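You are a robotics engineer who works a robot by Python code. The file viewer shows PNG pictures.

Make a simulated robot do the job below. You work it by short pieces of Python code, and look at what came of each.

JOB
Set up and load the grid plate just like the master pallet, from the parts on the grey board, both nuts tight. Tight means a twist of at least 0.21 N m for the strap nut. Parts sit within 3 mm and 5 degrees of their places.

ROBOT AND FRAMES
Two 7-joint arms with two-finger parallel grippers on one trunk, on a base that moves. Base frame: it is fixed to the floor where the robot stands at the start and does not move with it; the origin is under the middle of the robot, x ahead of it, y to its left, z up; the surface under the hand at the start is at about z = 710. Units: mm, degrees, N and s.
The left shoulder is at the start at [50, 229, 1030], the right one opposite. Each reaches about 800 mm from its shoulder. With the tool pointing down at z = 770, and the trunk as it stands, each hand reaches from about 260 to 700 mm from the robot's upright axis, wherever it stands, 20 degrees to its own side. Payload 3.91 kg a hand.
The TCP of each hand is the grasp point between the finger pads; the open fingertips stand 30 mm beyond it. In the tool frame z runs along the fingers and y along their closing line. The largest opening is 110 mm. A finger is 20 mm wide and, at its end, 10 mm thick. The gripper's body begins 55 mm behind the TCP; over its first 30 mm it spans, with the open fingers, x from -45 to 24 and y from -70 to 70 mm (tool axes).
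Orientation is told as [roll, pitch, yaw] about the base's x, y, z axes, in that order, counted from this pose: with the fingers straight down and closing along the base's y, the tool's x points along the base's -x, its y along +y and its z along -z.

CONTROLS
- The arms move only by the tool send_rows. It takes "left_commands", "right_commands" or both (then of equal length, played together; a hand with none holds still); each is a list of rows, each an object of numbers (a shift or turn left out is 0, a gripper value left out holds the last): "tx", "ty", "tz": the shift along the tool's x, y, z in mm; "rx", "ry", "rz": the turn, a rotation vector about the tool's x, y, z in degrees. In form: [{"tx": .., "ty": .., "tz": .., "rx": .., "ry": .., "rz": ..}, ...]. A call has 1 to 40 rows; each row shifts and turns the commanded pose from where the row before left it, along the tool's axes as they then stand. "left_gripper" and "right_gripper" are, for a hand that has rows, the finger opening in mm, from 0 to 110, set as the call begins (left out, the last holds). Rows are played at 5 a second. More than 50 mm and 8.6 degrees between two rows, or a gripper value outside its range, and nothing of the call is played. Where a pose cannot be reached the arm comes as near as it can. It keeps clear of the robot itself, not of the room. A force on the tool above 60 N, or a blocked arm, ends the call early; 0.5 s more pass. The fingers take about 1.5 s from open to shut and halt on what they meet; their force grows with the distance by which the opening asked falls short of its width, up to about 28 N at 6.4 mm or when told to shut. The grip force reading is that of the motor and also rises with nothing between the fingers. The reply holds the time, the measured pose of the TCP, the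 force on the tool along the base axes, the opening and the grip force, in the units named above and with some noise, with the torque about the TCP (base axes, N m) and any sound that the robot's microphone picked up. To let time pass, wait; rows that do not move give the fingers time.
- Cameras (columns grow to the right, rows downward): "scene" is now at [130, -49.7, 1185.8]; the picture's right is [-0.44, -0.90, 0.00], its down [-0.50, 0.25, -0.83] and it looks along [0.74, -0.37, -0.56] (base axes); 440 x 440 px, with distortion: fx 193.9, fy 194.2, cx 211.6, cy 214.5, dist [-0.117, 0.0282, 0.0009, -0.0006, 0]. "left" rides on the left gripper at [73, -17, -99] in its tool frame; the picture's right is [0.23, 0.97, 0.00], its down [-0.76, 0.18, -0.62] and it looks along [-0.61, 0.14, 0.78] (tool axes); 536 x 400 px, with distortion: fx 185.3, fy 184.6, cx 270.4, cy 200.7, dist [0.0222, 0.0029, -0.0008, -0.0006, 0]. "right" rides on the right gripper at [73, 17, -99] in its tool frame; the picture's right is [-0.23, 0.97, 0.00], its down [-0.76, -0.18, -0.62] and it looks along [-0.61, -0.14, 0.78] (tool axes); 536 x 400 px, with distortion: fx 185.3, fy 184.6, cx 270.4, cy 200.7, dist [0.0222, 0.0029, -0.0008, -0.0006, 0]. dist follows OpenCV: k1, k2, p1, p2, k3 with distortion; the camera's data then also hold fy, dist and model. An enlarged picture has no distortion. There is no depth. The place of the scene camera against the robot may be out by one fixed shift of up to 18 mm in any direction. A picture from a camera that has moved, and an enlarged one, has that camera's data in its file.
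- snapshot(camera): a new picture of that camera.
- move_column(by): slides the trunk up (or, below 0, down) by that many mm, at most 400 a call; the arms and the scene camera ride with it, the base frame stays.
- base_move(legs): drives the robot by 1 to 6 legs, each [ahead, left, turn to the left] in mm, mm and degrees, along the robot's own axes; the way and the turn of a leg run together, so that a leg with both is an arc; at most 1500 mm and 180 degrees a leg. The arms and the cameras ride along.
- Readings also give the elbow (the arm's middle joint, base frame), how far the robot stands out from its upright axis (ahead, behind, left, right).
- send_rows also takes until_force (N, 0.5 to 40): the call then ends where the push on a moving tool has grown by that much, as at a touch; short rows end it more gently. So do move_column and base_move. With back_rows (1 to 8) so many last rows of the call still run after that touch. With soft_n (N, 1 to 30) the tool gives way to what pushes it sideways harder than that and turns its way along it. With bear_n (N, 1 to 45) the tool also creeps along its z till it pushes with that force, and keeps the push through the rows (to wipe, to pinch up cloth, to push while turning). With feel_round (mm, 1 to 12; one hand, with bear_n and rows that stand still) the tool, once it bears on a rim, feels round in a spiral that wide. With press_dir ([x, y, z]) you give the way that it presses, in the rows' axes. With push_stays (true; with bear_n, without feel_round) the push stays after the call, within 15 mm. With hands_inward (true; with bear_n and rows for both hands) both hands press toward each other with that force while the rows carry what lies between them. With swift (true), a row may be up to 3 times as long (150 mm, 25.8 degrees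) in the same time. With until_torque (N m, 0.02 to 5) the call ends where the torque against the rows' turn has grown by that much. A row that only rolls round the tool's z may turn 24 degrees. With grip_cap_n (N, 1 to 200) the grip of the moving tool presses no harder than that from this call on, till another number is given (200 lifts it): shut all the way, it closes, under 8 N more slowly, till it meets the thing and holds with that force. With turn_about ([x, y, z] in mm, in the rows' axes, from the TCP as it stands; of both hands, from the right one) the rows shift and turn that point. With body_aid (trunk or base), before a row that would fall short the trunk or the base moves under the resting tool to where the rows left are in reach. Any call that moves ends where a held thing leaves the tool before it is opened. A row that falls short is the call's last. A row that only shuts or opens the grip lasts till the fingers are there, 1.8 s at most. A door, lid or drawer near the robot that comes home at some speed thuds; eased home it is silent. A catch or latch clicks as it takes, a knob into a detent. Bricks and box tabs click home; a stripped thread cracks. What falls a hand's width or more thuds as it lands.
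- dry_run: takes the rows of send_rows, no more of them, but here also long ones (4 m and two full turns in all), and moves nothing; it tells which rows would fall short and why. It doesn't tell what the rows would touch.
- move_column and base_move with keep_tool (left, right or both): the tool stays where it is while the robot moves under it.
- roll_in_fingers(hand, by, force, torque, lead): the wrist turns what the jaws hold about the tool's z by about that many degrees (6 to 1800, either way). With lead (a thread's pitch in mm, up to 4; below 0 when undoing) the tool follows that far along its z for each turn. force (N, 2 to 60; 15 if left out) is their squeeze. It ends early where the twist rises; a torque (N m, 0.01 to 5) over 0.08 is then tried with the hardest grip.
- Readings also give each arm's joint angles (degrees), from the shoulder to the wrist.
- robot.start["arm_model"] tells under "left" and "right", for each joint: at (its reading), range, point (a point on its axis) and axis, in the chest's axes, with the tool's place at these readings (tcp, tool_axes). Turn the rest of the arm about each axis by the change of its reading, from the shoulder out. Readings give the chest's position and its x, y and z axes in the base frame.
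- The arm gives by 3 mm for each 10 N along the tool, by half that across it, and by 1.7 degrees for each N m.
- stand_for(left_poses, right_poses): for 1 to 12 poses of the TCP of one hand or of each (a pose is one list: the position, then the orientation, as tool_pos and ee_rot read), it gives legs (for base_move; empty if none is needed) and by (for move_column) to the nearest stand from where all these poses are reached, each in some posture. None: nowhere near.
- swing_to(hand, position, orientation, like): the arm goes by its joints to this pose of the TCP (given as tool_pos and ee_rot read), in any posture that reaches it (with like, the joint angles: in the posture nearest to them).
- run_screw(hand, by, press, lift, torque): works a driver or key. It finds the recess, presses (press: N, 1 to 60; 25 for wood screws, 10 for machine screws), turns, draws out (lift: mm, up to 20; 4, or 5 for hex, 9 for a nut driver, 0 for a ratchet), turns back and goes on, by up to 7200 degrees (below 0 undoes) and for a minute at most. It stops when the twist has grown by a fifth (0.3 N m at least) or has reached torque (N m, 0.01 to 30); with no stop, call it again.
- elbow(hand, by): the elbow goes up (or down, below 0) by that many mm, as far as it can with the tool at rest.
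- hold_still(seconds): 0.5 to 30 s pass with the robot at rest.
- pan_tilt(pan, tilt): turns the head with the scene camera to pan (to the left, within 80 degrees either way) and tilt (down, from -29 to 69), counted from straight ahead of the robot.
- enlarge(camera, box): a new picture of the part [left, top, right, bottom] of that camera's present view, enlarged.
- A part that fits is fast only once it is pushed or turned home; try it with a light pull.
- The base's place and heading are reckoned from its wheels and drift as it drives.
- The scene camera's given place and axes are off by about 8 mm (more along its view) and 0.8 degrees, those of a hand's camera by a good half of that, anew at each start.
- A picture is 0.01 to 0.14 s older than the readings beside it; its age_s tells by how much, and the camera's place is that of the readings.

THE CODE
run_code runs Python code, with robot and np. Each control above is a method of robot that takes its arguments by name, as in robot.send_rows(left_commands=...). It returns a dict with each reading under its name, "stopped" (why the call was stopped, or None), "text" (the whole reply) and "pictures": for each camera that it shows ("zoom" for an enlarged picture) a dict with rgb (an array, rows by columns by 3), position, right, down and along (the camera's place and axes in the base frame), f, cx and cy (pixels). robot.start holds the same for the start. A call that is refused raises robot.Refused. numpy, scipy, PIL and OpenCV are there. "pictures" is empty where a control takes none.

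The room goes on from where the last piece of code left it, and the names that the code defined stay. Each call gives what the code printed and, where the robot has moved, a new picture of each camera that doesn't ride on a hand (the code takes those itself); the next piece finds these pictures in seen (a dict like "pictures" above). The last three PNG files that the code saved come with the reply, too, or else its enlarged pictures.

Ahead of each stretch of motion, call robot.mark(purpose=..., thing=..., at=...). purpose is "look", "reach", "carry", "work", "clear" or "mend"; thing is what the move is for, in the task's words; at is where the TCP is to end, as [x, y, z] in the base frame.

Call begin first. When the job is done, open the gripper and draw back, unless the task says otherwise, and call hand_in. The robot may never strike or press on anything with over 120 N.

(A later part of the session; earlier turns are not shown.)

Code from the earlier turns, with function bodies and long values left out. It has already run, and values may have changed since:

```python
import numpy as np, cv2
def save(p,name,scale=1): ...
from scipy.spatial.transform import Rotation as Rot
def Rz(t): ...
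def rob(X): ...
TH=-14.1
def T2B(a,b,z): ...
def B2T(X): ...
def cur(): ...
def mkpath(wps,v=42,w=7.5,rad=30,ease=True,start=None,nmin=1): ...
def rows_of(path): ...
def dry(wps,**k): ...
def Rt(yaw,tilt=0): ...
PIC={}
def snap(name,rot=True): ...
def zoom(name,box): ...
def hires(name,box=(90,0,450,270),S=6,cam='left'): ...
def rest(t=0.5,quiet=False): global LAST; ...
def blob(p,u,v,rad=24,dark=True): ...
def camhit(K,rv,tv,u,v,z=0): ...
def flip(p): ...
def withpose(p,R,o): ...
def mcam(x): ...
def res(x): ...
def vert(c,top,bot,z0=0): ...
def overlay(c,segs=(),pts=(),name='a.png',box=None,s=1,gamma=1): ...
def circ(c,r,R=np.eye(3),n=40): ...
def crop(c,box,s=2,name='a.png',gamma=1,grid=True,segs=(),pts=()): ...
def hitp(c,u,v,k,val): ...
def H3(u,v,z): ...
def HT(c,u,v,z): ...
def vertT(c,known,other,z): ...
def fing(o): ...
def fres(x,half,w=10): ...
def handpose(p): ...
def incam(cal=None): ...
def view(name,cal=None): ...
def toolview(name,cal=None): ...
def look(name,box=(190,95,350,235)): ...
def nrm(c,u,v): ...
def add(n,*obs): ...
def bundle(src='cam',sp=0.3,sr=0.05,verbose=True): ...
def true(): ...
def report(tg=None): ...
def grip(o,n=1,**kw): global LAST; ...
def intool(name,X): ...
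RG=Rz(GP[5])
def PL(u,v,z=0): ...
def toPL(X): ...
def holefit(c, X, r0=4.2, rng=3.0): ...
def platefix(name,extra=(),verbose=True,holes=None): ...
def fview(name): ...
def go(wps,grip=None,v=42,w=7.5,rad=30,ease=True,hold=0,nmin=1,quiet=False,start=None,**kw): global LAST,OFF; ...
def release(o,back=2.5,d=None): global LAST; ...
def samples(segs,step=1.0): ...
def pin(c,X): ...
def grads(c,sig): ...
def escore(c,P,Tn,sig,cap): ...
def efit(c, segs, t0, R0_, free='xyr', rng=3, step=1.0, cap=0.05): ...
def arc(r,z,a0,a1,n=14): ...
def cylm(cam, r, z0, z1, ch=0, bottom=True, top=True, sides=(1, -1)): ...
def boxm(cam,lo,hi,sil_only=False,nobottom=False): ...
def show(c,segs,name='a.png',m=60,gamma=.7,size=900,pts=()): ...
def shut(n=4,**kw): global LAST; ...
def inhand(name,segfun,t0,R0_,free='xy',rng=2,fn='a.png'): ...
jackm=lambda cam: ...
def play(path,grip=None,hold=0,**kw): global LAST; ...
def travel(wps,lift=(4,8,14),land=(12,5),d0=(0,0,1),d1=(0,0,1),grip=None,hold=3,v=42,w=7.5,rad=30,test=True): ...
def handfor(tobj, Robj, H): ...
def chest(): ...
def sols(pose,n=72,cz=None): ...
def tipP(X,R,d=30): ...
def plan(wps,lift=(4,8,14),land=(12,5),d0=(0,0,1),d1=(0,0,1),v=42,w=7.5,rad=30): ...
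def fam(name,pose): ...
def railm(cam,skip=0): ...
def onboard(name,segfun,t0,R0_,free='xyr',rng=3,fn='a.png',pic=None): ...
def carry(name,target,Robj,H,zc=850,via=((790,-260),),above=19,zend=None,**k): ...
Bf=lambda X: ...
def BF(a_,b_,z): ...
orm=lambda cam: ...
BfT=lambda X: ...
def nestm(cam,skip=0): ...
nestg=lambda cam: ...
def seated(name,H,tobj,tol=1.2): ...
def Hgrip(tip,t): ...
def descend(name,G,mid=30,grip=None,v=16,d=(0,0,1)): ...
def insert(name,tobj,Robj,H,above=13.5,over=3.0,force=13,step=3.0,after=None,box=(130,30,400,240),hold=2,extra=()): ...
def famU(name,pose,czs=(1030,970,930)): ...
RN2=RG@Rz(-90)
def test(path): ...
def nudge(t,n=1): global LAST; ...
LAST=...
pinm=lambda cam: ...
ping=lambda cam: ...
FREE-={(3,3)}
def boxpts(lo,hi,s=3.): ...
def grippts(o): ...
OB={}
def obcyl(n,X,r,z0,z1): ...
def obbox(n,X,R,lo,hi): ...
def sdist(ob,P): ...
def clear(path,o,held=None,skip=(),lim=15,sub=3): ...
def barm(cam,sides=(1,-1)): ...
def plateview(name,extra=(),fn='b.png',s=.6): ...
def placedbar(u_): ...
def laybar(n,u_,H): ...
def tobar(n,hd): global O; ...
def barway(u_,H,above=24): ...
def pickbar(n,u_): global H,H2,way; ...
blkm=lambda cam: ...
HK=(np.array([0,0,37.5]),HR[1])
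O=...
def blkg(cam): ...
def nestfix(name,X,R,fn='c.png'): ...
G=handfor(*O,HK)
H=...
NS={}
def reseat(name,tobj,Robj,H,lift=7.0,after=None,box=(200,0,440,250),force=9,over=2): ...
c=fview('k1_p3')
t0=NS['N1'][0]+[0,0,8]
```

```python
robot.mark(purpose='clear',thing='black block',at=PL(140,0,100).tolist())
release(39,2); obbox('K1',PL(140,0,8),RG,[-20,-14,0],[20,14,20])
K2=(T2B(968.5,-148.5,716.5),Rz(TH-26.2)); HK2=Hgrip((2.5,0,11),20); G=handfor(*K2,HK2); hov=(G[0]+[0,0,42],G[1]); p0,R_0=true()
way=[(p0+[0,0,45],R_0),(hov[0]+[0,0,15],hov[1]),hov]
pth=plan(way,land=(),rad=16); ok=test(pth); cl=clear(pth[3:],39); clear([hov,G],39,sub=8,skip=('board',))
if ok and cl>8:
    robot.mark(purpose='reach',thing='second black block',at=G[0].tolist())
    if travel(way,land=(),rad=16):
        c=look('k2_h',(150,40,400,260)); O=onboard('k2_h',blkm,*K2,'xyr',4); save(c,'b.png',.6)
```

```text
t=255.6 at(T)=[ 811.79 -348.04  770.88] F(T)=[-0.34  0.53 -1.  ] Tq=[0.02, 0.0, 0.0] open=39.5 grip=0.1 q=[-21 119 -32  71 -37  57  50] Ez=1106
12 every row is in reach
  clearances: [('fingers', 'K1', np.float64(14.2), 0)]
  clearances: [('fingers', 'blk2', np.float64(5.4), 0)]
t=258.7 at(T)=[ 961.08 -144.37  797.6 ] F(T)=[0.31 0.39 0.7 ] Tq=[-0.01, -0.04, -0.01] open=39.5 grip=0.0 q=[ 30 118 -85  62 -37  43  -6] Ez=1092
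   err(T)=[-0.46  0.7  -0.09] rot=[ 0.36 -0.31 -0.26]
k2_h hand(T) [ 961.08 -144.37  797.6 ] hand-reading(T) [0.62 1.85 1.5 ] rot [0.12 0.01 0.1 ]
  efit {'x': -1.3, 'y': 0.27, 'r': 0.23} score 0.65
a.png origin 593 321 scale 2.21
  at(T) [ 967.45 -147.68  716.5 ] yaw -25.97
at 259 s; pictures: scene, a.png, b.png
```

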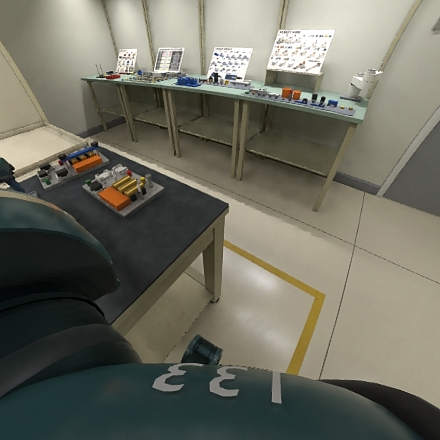

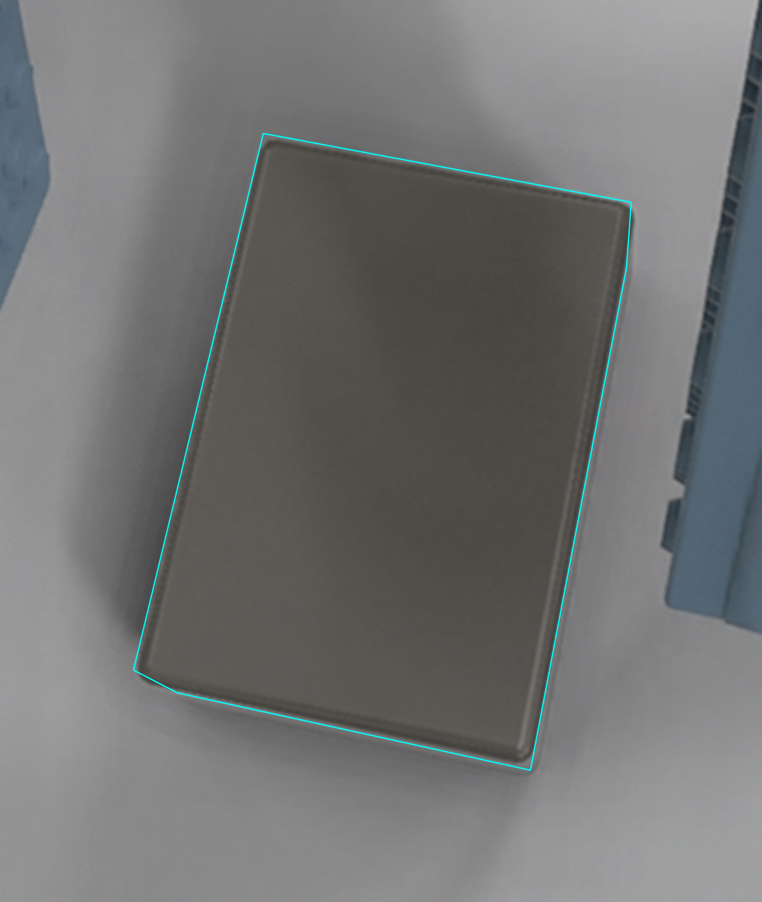

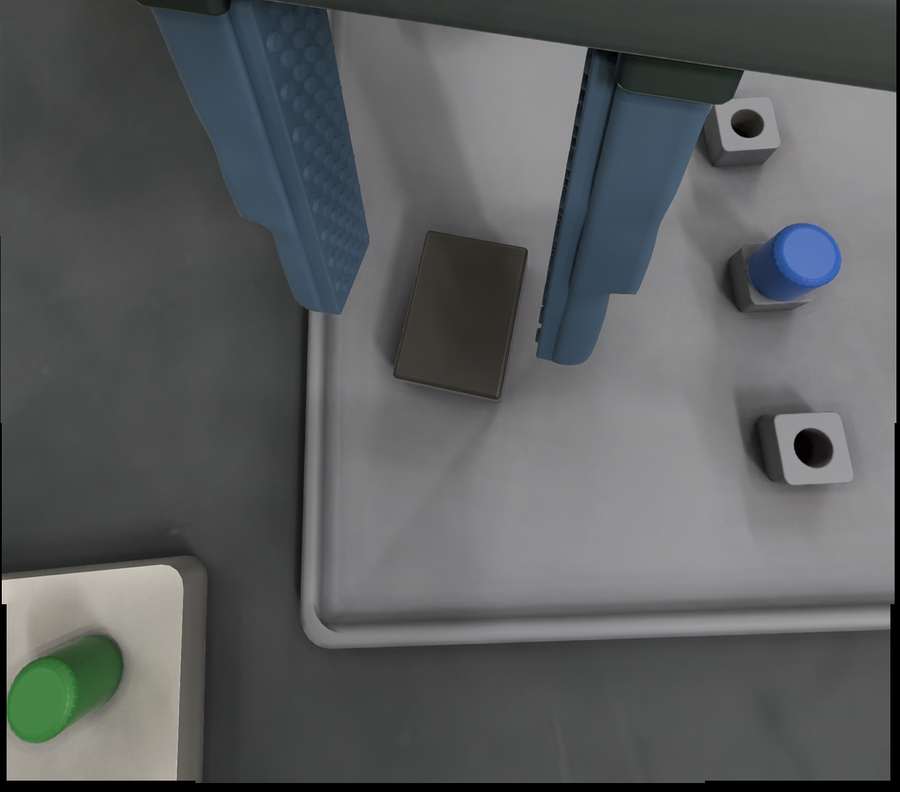

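```python
def nestsview(name,fn='b.png'):
    c=fview(name); overlay(c,[circ(PL(40*i,-40*j),4.2) for i,j in FREE]+[np.array(s)@R.T+X for X,R in NS.values() for s in nestm(R.T@(c['position']-X))],name=fn,s=.6)
G=handfor(*O,HK2)
if descend('k2_h',G,mid=26,v=14):
    shut()
    if 26<LAST['left_opening']<30:
        OB.pop('blk2')
        robot.mark(purpose='carry',thing='second black block',at=handfor(PL(180,-120,8),RG,HK2)[0].tolist())
        if carry('k2',NS['N3'][0]+[0,0,8],NS['N3'][1],HK2,zc=805,via=((900,-290,820),),zend=822,rad=16,above=15):
            look('k2_p',(90,0,400,250)); platefix('k2_p'); H=inhand('k2_p',blkg,*HK2,'xyrz',2); nestsview('k2_p')
```

```text
t=260.0 at(T)=[ 963.74 -145.02  755.72] F(T)=[-0.15 -0.24 -0.7 ] Tq=[0.01, 0.02, -0.02] open=39.5 grip=0.0 q=[ 32 114 -90  61 -36  39  -6] Ez=1070
   err(T)=[ 3.26 -0.73  0.03] rot=[-0.05  0.02  0.13]
t=261.4 at(T)=[ 963.84 -145.03  755.79] F(T)=[-0.92 -0.85  0.2 ] Tq=[0.04, -0.02, 0.0] open=27.8 grip=28.6 q=[ 32 114 -90  61 -36  39  -6] Ez=1070
t=265.3 at(T)=[ 842.98 -467.62  789.07] F(T)=[-0.41 -0.41 -1.8 ] Tq=[0.02, 0.02, 0.0] open=27.8 grip=28.4 q=[-51 132 -14  55 -37  50  61] Ez=1095
   err(T)=[-2.11  0.14  1.08] rot=[-0.19  0.01 -0.13]
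k2_p hand(T) [ 842.98 -467.62  789.06] hand-reading(T) [ 0.62 -0.97  0.86] rot [-0.    0.01  0.  ]
 platefix k2_p: [(3, 1), (3, 2), (4, 1), (4, 2)] r=4.15 corr(T)=[-0.07  0.61  1.  ] rot=[ 0.02 -0.    0.01] rms=0.08px  hand(PL)=[ 170.69 -119.01   64.26]
  efit {'x': -0.94, 'y': -1.43, 'r': 1.46, 'z': -2.68} score 0.62
a.png origin 531 170 scale 1.88
  in hand [-7.91  1.43 41.67] rot [ 0.   -0.    1.46]
at 265 s; pictures: scene, a.png, b.png
```

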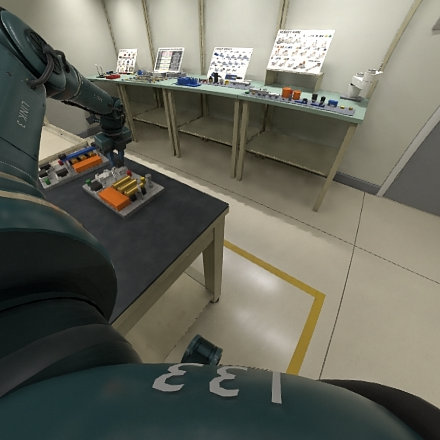

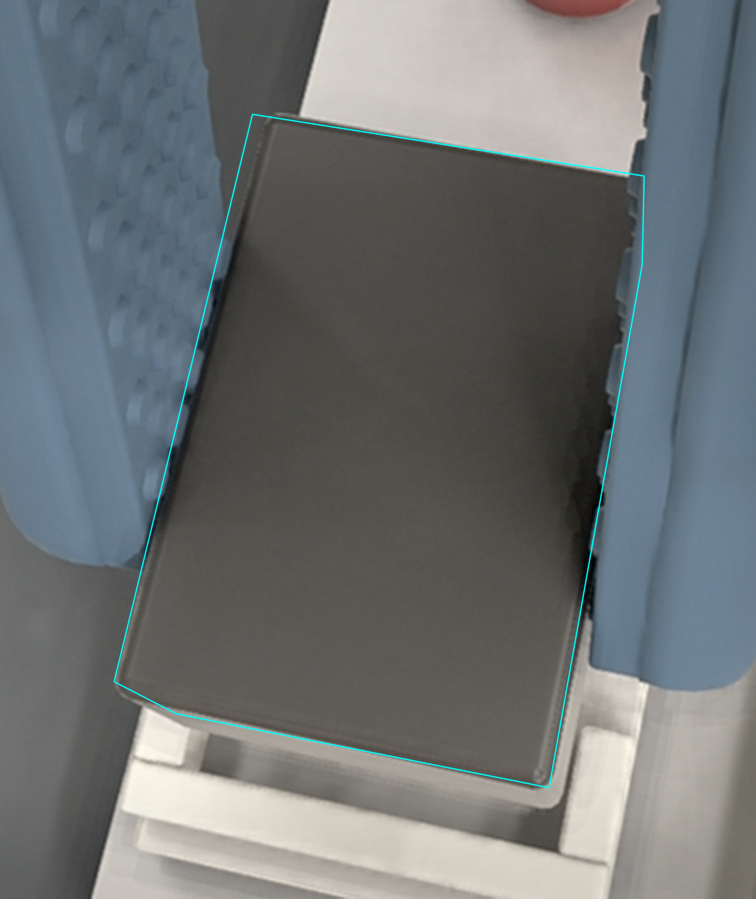

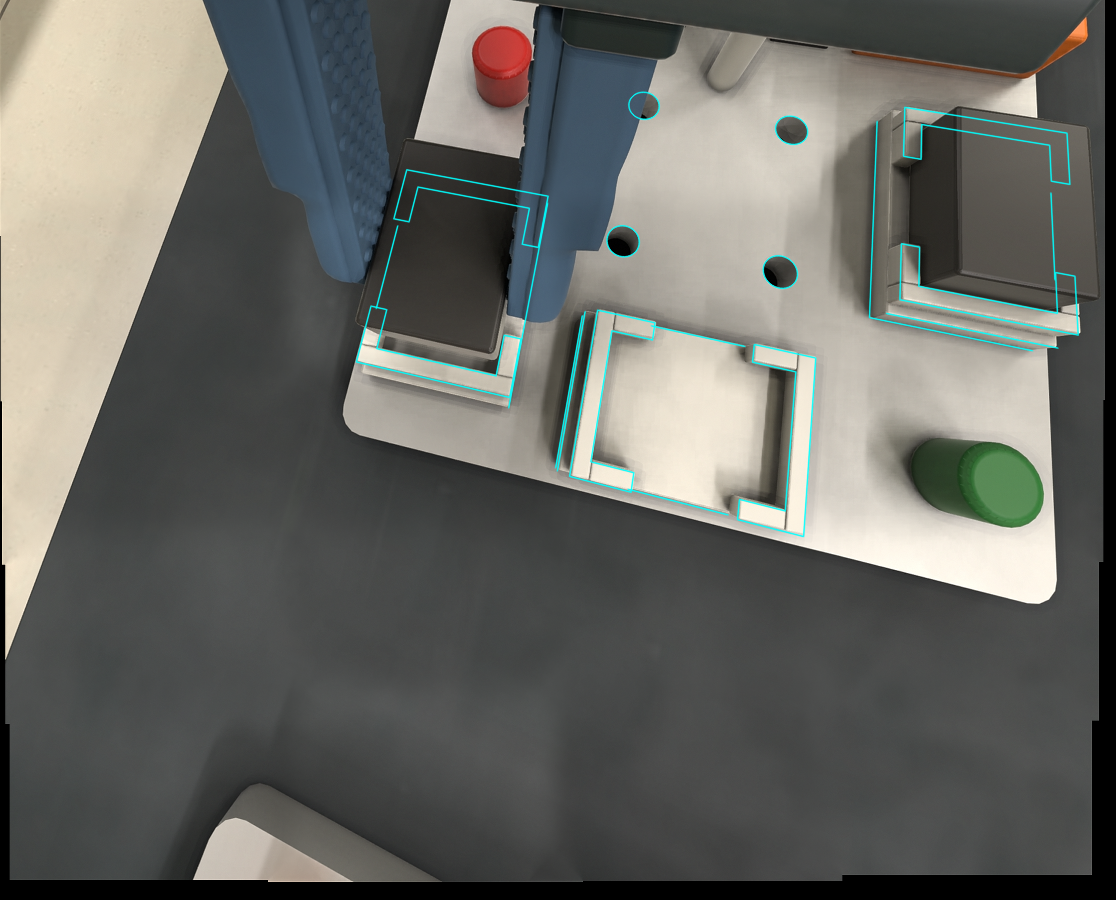

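```python
def blkg(cam):
    return boxm(cam,[-19.75,-13.75,0.25],[19.75,13.75,19.75],sil_only=True)+[[[19.7,-13,19.7],[19.7,13,19.7]],[[-19,13.7,19.7],[19,13.7,19.7]]]
for dx in (0,-1,-2):
    H=inhand('k2_p',blkg,HK2[0]+HK2[1]@np.array([dx,0,0]),HK2[1]@Rz(0.2),'xzp',0,fn=None) if False else None
    tv=toolview('k2_p'); t0=HK2[0]+HK2[1]@np.array([dx,0,0]); Rr=HK2[1]@Rz(0.2)
    t,R,S=efit(tv,blkg(Rr.T@(tv['position']-t0)),t0,Rr,'xz',0); print(t,HK2[1].T@(t-HK2[0]))
H=(t,R); show(tv,S);
```

```text
efit {'x': 0.34, 'z': 0.75} score 0.51
[-5.54 -0.   38.89] [0.34 0.   0.75]
  efit {'x': 1.34, 'z': 0.77} score 0.51
[-5.53 -0.   38.88] [0.34 0.   0.77]
  efit {'x': 2.34, 'z': 0.77} score 0.51
[-5.53 -0.01 38.87] [0.34 0.01 0.77]
a.png origin 530 170 scale 1.83
at 265 s; pictures: a.png
```

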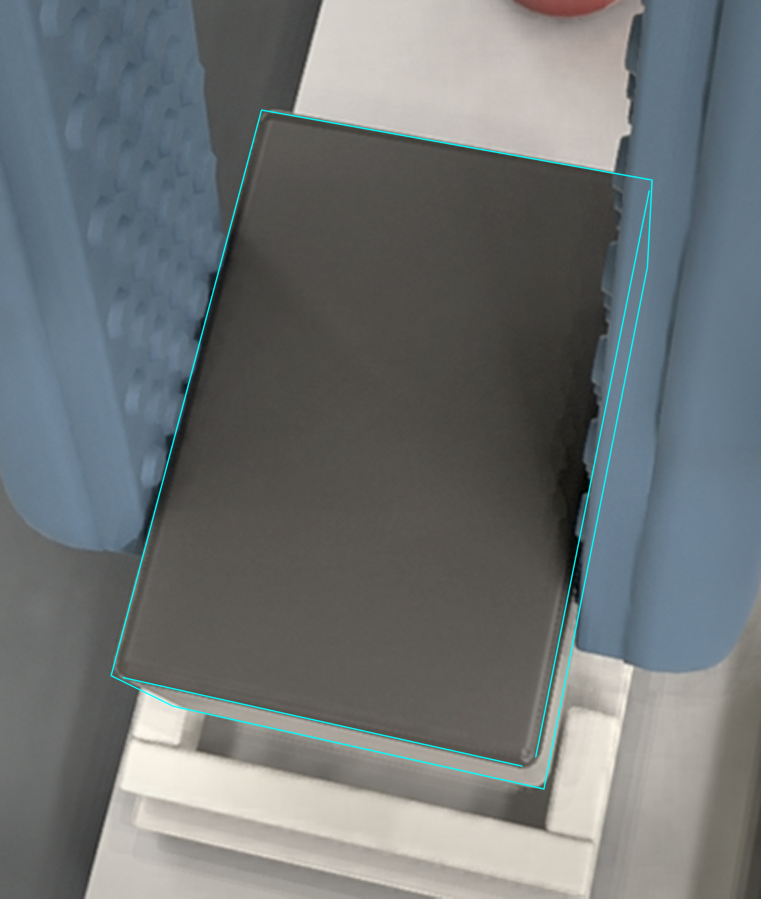

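```python
import inspect
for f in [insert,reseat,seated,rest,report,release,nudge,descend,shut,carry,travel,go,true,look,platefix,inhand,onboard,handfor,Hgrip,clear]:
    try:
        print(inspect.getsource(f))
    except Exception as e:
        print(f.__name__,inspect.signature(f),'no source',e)
print(H)
print(NS)
print(OB.keys() if hasattr(OB,'keys') else OB)
```

```text
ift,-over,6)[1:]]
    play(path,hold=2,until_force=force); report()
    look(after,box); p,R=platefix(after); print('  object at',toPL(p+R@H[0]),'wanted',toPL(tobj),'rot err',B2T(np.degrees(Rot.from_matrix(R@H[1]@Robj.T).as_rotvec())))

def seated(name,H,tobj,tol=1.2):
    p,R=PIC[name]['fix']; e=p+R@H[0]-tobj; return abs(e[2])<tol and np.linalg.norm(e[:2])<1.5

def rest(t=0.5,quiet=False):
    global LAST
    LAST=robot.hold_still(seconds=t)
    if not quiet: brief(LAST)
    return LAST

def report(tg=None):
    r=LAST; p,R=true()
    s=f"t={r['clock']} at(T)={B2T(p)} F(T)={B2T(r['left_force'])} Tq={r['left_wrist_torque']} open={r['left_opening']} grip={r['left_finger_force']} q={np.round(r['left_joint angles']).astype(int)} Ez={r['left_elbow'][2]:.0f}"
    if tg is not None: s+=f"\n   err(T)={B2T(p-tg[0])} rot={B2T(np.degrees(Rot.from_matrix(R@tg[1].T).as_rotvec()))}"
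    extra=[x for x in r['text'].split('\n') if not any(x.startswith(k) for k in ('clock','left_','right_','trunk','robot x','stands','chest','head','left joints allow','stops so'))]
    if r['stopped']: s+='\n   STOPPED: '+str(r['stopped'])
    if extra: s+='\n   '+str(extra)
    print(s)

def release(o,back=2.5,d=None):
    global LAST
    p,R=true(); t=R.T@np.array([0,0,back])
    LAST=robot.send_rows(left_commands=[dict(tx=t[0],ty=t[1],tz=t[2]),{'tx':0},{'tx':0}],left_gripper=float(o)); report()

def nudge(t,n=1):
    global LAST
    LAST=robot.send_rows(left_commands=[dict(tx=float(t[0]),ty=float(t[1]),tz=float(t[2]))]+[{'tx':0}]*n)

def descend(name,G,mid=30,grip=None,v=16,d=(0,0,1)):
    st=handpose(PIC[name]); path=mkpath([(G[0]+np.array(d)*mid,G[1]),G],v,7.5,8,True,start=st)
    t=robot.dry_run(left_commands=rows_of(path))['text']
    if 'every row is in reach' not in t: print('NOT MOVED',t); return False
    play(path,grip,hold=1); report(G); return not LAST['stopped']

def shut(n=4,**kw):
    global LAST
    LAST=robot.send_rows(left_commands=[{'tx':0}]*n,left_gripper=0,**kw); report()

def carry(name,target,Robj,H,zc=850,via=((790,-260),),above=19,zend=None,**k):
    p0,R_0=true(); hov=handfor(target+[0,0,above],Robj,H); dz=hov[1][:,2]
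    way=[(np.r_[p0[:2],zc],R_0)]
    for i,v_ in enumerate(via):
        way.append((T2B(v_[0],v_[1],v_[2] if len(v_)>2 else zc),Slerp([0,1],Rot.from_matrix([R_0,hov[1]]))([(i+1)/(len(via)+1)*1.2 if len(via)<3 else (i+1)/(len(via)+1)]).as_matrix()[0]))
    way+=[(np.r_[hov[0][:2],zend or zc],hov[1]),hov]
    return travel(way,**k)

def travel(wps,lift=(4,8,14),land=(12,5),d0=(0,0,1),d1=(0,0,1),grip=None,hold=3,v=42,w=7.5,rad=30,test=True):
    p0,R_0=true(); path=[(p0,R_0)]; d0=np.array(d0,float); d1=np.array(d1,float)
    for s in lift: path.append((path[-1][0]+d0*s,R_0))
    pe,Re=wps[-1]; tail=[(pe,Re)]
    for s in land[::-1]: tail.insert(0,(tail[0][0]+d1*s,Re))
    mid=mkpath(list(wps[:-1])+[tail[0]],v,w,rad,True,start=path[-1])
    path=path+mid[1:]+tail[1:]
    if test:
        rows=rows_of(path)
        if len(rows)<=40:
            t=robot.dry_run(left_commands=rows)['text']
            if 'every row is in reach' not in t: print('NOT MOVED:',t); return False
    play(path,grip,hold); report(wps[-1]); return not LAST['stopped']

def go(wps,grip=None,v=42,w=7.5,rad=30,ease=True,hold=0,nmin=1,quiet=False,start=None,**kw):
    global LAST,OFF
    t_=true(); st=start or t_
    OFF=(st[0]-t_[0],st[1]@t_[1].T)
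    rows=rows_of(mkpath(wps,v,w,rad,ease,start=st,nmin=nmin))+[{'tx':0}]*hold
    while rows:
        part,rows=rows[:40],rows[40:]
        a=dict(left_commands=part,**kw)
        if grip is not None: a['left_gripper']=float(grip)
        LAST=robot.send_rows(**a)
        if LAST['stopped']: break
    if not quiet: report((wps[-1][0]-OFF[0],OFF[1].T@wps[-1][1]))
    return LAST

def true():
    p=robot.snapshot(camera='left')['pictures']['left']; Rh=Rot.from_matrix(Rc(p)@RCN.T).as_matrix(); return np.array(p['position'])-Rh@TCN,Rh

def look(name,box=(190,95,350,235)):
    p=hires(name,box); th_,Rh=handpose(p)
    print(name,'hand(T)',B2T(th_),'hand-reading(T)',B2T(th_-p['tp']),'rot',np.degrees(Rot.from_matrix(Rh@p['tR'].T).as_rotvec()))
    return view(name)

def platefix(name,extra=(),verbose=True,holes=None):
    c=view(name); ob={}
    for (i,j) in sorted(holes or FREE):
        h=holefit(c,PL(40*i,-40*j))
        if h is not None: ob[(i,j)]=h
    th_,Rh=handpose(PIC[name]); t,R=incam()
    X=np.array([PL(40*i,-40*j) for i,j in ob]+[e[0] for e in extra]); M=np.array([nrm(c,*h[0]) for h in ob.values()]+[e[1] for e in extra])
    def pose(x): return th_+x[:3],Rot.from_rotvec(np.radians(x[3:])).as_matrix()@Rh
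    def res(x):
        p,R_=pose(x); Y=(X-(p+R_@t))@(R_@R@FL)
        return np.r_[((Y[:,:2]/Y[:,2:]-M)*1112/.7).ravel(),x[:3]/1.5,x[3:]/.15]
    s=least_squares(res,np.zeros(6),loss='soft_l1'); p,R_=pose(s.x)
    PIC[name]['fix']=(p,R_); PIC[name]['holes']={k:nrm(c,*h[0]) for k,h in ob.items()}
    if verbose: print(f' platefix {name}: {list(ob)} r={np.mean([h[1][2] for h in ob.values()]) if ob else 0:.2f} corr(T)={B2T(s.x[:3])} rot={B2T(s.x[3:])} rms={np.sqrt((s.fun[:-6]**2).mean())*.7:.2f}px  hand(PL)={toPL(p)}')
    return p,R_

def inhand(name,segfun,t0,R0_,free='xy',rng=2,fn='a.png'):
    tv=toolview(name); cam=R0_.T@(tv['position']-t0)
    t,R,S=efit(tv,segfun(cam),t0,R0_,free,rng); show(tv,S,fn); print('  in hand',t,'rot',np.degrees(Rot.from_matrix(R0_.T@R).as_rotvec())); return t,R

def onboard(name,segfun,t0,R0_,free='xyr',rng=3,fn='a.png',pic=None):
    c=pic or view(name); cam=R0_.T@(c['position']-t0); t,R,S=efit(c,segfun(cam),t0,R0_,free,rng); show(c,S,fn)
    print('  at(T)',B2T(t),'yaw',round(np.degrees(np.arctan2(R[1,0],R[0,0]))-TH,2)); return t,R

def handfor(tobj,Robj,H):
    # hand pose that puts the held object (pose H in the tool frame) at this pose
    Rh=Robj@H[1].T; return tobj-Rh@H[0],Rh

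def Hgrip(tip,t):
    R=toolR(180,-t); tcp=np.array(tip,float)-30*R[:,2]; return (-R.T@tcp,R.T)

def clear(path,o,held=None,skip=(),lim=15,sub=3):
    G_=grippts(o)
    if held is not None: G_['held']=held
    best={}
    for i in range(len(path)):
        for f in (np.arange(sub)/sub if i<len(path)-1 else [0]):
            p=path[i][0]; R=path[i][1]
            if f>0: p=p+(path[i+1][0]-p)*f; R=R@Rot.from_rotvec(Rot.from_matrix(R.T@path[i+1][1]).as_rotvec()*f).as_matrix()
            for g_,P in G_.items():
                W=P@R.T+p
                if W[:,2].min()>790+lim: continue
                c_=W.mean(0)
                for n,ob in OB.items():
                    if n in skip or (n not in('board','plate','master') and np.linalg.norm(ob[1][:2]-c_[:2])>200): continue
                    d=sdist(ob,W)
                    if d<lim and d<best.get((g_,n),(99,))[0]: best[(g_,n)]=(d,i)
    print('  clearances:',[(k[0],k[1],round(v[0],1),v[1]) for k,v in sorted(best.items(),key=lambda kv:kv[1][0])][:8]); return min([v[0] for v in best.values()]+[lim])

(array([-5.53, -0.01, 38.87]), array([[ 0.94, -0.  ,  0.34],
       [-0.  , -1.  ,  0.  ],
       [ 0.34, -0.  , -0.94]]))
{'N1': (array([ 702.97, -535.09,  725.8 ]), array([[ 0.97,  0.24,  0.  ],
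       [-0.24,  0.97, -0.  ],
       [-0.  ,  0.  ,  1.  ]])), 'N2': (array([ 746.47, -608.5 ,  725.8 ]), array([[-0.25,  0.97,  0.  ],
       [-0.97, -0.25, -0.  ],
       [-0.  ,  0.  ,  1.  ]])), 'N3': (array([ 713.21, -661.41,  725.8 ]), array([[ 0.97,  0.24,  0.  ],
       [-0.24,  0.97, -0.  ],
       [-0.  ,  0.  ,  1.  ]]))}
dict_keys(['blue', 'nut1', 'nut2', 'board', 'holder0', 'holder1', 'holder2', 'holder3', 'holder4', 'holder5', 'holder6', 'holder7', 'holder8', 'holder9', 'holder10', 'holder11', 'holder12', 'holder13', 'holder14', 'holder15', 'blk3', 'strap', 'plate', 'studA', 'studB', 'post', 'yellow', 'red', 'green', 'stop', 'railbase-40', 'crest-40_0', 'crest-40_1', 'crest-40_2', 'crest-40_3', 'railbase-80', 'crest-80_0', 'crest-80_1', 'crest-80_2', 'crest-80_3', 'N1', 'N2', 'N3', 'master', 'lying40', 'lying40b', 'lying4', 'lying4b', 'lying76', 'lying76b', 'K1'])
at 265 s; pictures: none, as the robot has not moved
```

```python
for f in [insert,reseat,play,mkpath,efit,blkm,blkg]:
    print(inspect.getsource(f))
v=view('k2_p'); print(v.keys(), v['rgb'].shape)
save(v['rgb'],'a.png') if 'fn' not in inspect.signature(save).parameters else None
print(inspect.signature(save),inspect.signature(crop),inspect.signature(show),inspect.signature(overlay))
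```

```text
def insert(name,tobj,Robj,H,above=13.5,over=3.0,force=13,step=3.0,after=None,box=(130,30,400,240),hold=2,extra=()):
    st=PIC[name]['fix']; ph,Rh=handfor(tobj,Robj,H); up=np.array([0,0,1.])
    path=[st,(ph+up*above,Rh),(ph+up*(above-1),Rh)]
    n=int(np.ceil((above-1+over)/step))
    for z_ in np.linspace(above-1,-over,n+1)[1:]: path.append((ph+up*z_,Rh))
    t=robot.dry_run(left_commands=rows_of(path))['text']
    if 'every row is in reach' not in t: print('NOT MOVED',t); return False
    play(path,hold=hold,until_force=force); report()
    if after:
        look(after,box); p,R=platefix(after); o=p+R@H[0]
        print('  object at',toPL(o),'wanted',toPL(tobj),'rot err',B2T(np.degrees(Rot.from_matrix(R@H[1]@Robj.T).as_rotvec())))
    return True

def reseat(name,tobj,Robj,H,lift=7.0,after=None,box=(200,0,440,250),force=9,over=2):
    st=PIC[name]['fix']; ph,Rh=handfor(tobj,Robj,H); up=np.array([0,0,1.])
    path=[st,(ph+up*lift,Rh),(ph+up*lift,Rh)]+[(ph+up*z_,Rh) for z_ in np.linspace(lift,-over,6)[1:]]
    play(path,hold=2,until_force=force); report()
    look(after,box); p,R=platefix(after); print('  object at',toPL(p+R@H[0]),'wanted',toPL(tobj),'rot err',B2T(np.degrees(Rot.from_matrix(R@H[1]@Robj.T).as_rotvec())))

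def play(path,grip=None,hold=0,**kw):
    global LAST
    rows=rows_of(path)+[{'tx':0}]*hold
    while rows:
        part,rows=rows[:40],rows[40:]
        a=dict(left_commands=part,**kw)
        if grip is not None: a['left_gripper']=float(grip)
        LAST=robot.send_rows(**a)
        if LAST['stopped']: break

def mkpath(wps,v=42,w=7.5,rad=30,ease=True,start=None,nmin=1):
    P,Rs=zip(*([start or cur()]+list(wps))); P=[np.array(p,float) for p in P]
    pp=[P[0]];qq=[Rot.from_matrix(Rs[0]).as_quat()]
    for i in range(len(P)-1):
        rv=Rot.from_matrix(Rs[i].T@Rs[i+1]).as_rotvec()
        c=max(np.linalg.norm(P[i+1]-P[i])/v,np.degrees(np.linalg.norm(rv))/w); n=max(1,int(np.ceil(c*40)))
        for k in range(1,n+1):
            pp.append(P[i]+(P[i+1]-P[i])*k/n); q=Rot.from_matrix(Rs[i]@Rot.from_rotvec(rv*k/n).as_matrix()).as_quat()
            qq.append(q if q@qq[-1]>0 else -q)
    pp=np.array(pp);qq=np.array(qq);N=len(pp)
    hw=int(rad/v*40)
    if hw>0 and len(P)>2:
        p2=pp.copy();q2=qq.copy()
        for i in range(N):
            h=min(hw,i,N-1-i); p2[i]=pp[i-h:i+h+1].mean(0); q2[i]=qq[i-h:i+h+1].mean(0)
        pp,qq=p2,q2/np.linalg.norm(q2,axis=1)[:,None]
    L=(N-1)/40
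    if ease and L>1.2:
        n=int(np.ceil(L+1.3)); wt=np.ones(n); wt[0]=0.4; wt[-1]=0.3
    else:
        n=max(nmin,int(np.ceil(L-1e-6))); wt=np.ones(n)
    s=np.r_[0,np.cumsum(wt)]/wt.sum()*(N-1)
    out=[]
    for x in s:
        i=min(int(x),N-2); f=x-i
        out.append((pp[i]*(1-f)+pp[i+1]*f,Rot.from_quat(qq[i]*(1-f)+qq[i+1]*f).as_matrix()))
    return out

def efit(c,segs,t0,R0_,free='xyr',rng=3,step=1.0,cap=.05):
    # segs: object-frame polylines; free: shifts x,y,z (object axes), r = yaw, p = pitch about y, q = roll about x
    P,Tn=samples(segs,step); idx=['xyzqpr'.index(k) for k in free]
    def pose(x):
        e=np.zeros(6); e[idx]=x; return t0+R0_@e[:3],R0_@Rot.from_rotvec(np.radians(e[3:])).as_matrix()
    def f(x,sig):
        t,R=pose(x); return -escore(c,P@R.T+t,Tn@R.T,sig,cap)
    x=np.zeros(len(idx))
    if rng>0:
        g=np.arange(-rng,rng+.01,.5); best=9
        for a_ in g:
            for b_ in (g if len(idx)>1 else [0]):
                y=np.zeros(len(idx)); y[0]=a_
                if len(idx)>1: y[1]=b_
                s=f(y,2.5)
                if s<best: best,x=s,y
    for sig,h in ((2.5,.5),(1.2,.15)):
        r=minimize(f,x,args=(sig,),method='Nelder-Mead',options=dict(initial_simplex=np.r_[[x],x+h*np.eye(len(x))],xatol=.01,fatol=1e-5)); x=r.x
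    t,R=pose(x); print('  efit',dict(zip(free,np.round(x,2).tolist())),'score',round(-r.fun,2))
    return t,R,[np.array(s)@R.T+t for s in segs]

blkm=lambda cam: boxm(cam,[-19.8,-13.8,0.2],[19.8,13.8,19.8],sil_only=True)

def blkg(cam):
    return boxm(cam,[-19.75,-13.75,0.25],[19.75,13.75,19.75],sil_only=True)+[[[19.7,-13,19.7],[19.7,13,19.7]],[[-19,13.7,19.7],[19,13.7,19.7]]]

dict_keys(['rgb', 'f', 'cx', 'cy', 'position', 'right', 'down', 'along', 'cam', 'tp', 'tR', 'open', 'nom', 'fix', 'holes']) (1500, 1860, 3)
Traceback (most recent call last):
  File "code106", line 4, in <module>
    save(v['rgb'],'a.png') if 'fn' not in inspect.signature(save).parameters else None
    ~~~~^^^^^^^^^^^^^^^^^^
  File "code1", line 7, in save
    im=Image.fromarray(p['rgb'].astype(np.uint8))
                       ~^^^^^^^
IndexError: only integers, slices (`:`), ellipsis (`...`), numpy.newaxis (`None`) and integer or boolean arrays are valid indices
at 265 s; pictures: none, as the robot has not moved
```

```python
v=view('k2_p'); save(v,'a.png')
p,R=PIC['k2_p']['fix']
print('block at',toPL(p+R@H[0]),'want',toPL(NS['N3'][0]+[0,0,8]),'rot',B2T(np.degrees(Rot.from_matrix(R@H[1]@NS['N3'][1].T).as_rotvec())))
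```

```text
block at [ 178.79 -119.11   25.84] want [ 180.62 -119.75    8.  ] rot [-0.18  0.01  0.08]
at 265 s; pictures: a.png
```

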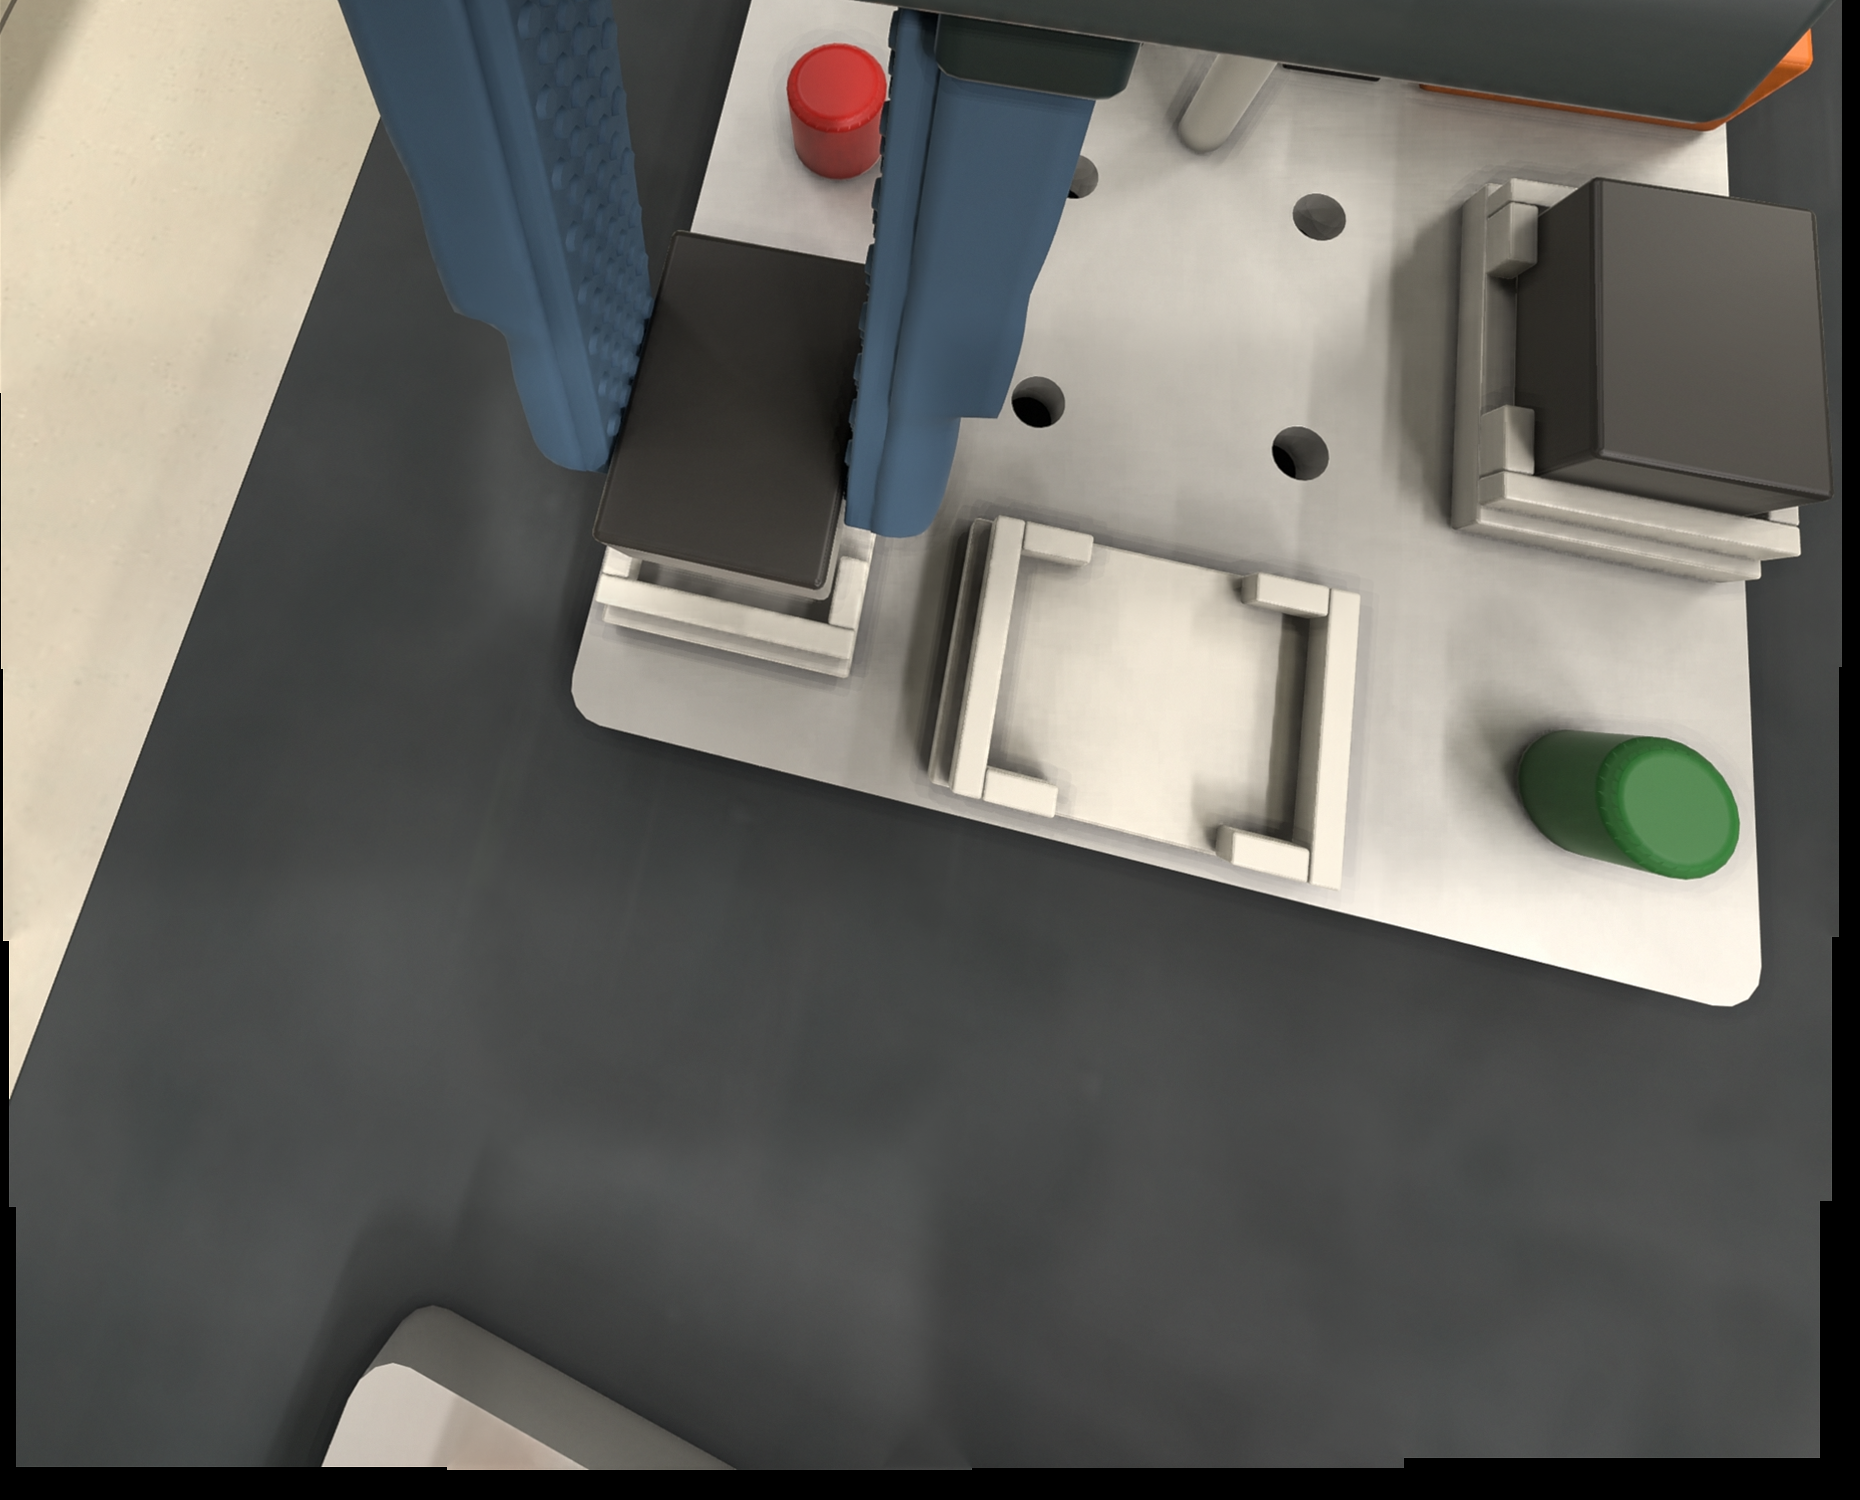

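```python
c=fview('k2_p')
p,R=PIC['k2_p']['fix']
def put(model,t,Rr,c):
    cam=Rr.T@(c['position']-t); return [np.array(s)@Rr.T+t for s in model(cam)]
S=put(nestm,NS['N3'][0],NS['N3'][1],c)+put(blkg,p+R@H[0],R@H[1],c)
show(c,S,'a.png',m=40,size=1200)
S=put(nestm,NS['N2'][0],NS['N2'][1],c)
show(c,S,'b.png',m=40,size=1000)
```

```text
a.png origin 550 190 scale 2.26
b.png origin 886 477 scale 1.95
at 265 s; pictures: a.png, b.png
```

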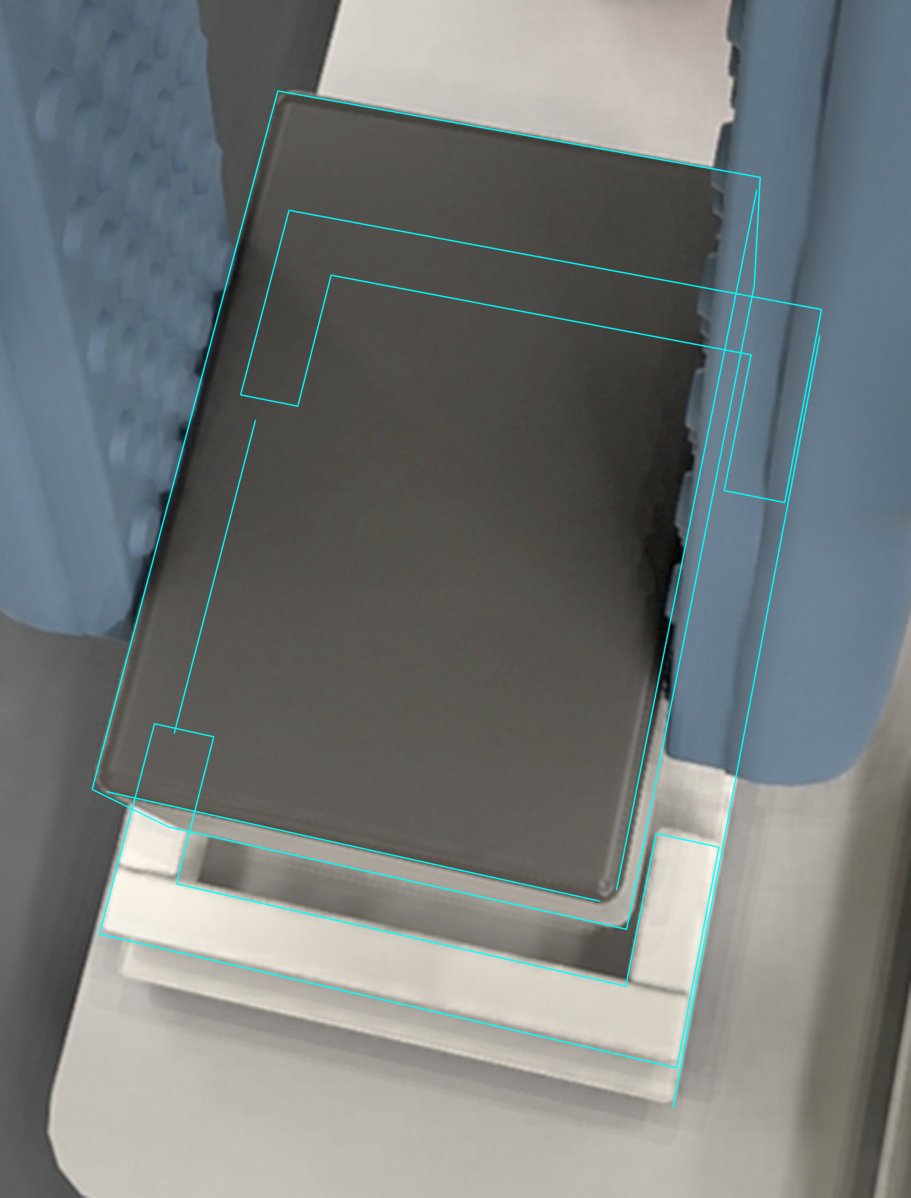

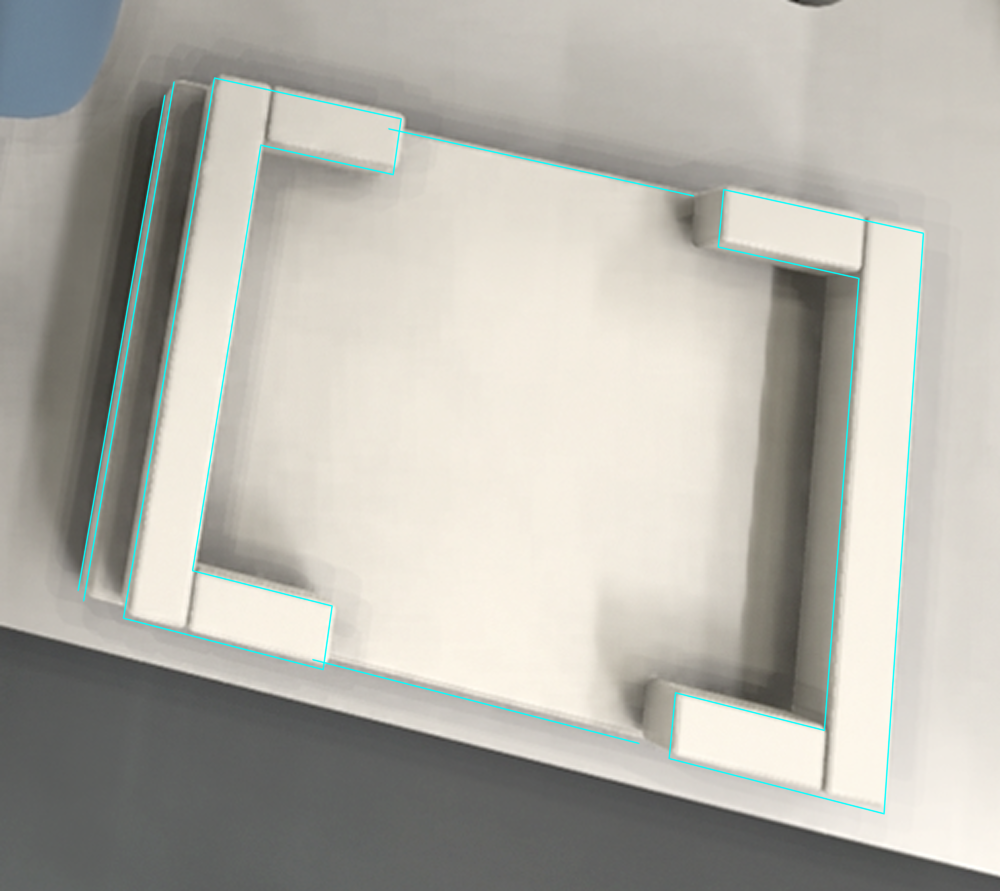

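```python
tobj=NS['N3'][0]+[0,0,8]; Robj=NS['N3'][1]
ph,Rh=handfor(tobj,Robj,H)
robot.mark(purpose='carry',thing='second black block into its nest',at=ph.tolist())
st=PIC['k2_p']['fix']; up=np.array([0,0,1.])
play([st,(ph+up*13,Rh),(ph+up*9.5,Rh),(ph+up*8,Rh)],hold=2); report()
look('k2_q',(180,0,400,200)); p,R=platefix('k2_q')
print('block at',toPL(p+R@H[0]),'want',toPL(tobj),'rot',B2T(np.degrees(Rot.from_matrix(R@H[1]@Robj.T).as_rotvec())))
c=fview('k2_q')
show(c,put(nestm,NS['N3'][0],NS['N3'][1],c)+put(blkg,p+R@H[0],R@H[1],c),'a.png',m=40,size=1200)
```

```text
t=266.4 at(T)=[ 847.   -468.21  778.77] F(T)=[ 0.87  0.22 -1.3 ] Tq=[-0.01, 0.03, 0.02] open=27.8 grip=27.7 q=[-54 132 -13  53 -36  50  60] Ez=1082
k2_q hand(T) [ 847.   -468.21  778.77] hand-reading(T) [2.77 0.55 0.57] rot [-0.1  -0.02 -0.05]
Traceback (most recent call last):
  File "code109", line 6, in <module>
    look('k2_q',(180,0,400,200)); p,R=platefix('k2_q')
                                      ~~~~~~~~^^^^^^^^
  File "code37", line 39, in platefix
    s=least_squares(res,np.zeros(6),loss='soft_l1'); p,R_=pose(s.x)
  File "code37", line 37, in res
    p,R_=pose(x); Y=(X-(p+R_@t))@(R_@R@FL)
                     ~^^~~~~~~~
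ValueError: operands could not be broadcast together with shapes (0,) (3,)
at 266 s; pictures: scene, 1845_zoom.png, 1846_zoom.png, 1847_zoom.png
```

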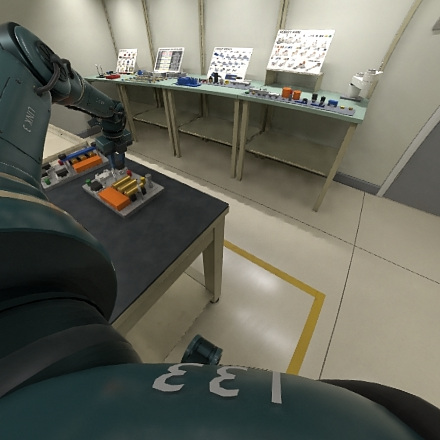

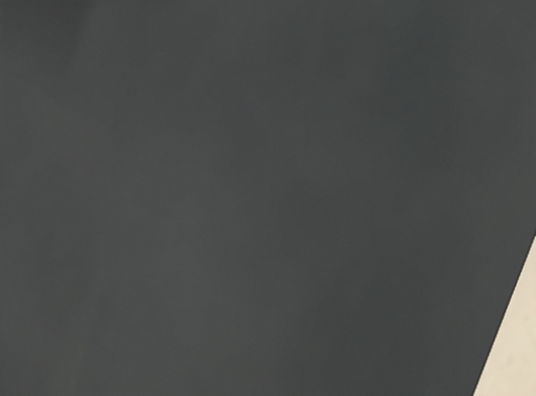

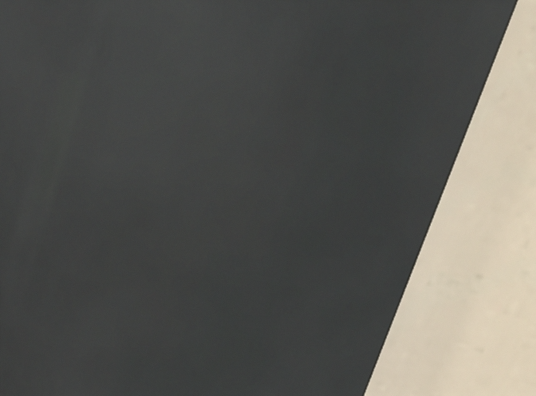

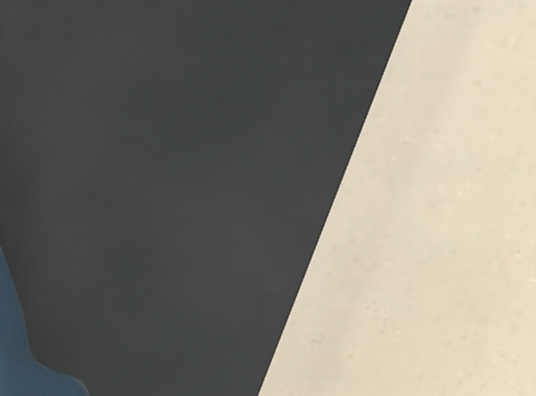

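```python
look('k2_q',(120,60,360,250)); p,R=platefix('k2_q')
print('block at',toPL(p+R@H[0]),'want',toPL(tobj),'rot',B2T(np.degrees(Rot.from_matrix(R@H[1]@Robj.T).as_rotvec())))
c=fview('k2_q')
_=show(c,put(nestm,NS['N3'][0],NS['N3'][1],c)+put(blkg,p+R@H[0],R@H[1],c),'a.png',m=40,size=1200)
```

```text
k2_q hand(T) [ 847.   -468.21  778.77] hand-reading(T) [2.77 0.55 0.57] rot [-0.1  -0.02 -0.05]
 platefix k2_q: [(3, 1), (3, 2), (4, 1), (4, 2)] r=4.14 corr(T)=[-1.41  0.17  1.19] rot=[ 0.02  0.03 -0.  ] rms=0.07px  hand(PL)=[ 173.36 -120.05   54.16]
block at [ 181.33 -119.96   15.71] want [ 180.62 -119.75    8.  ] rot [0.11 0.19 0.05]
a.png origin 307 190 scale 2.34
at 266 s; pictures: a.png
```

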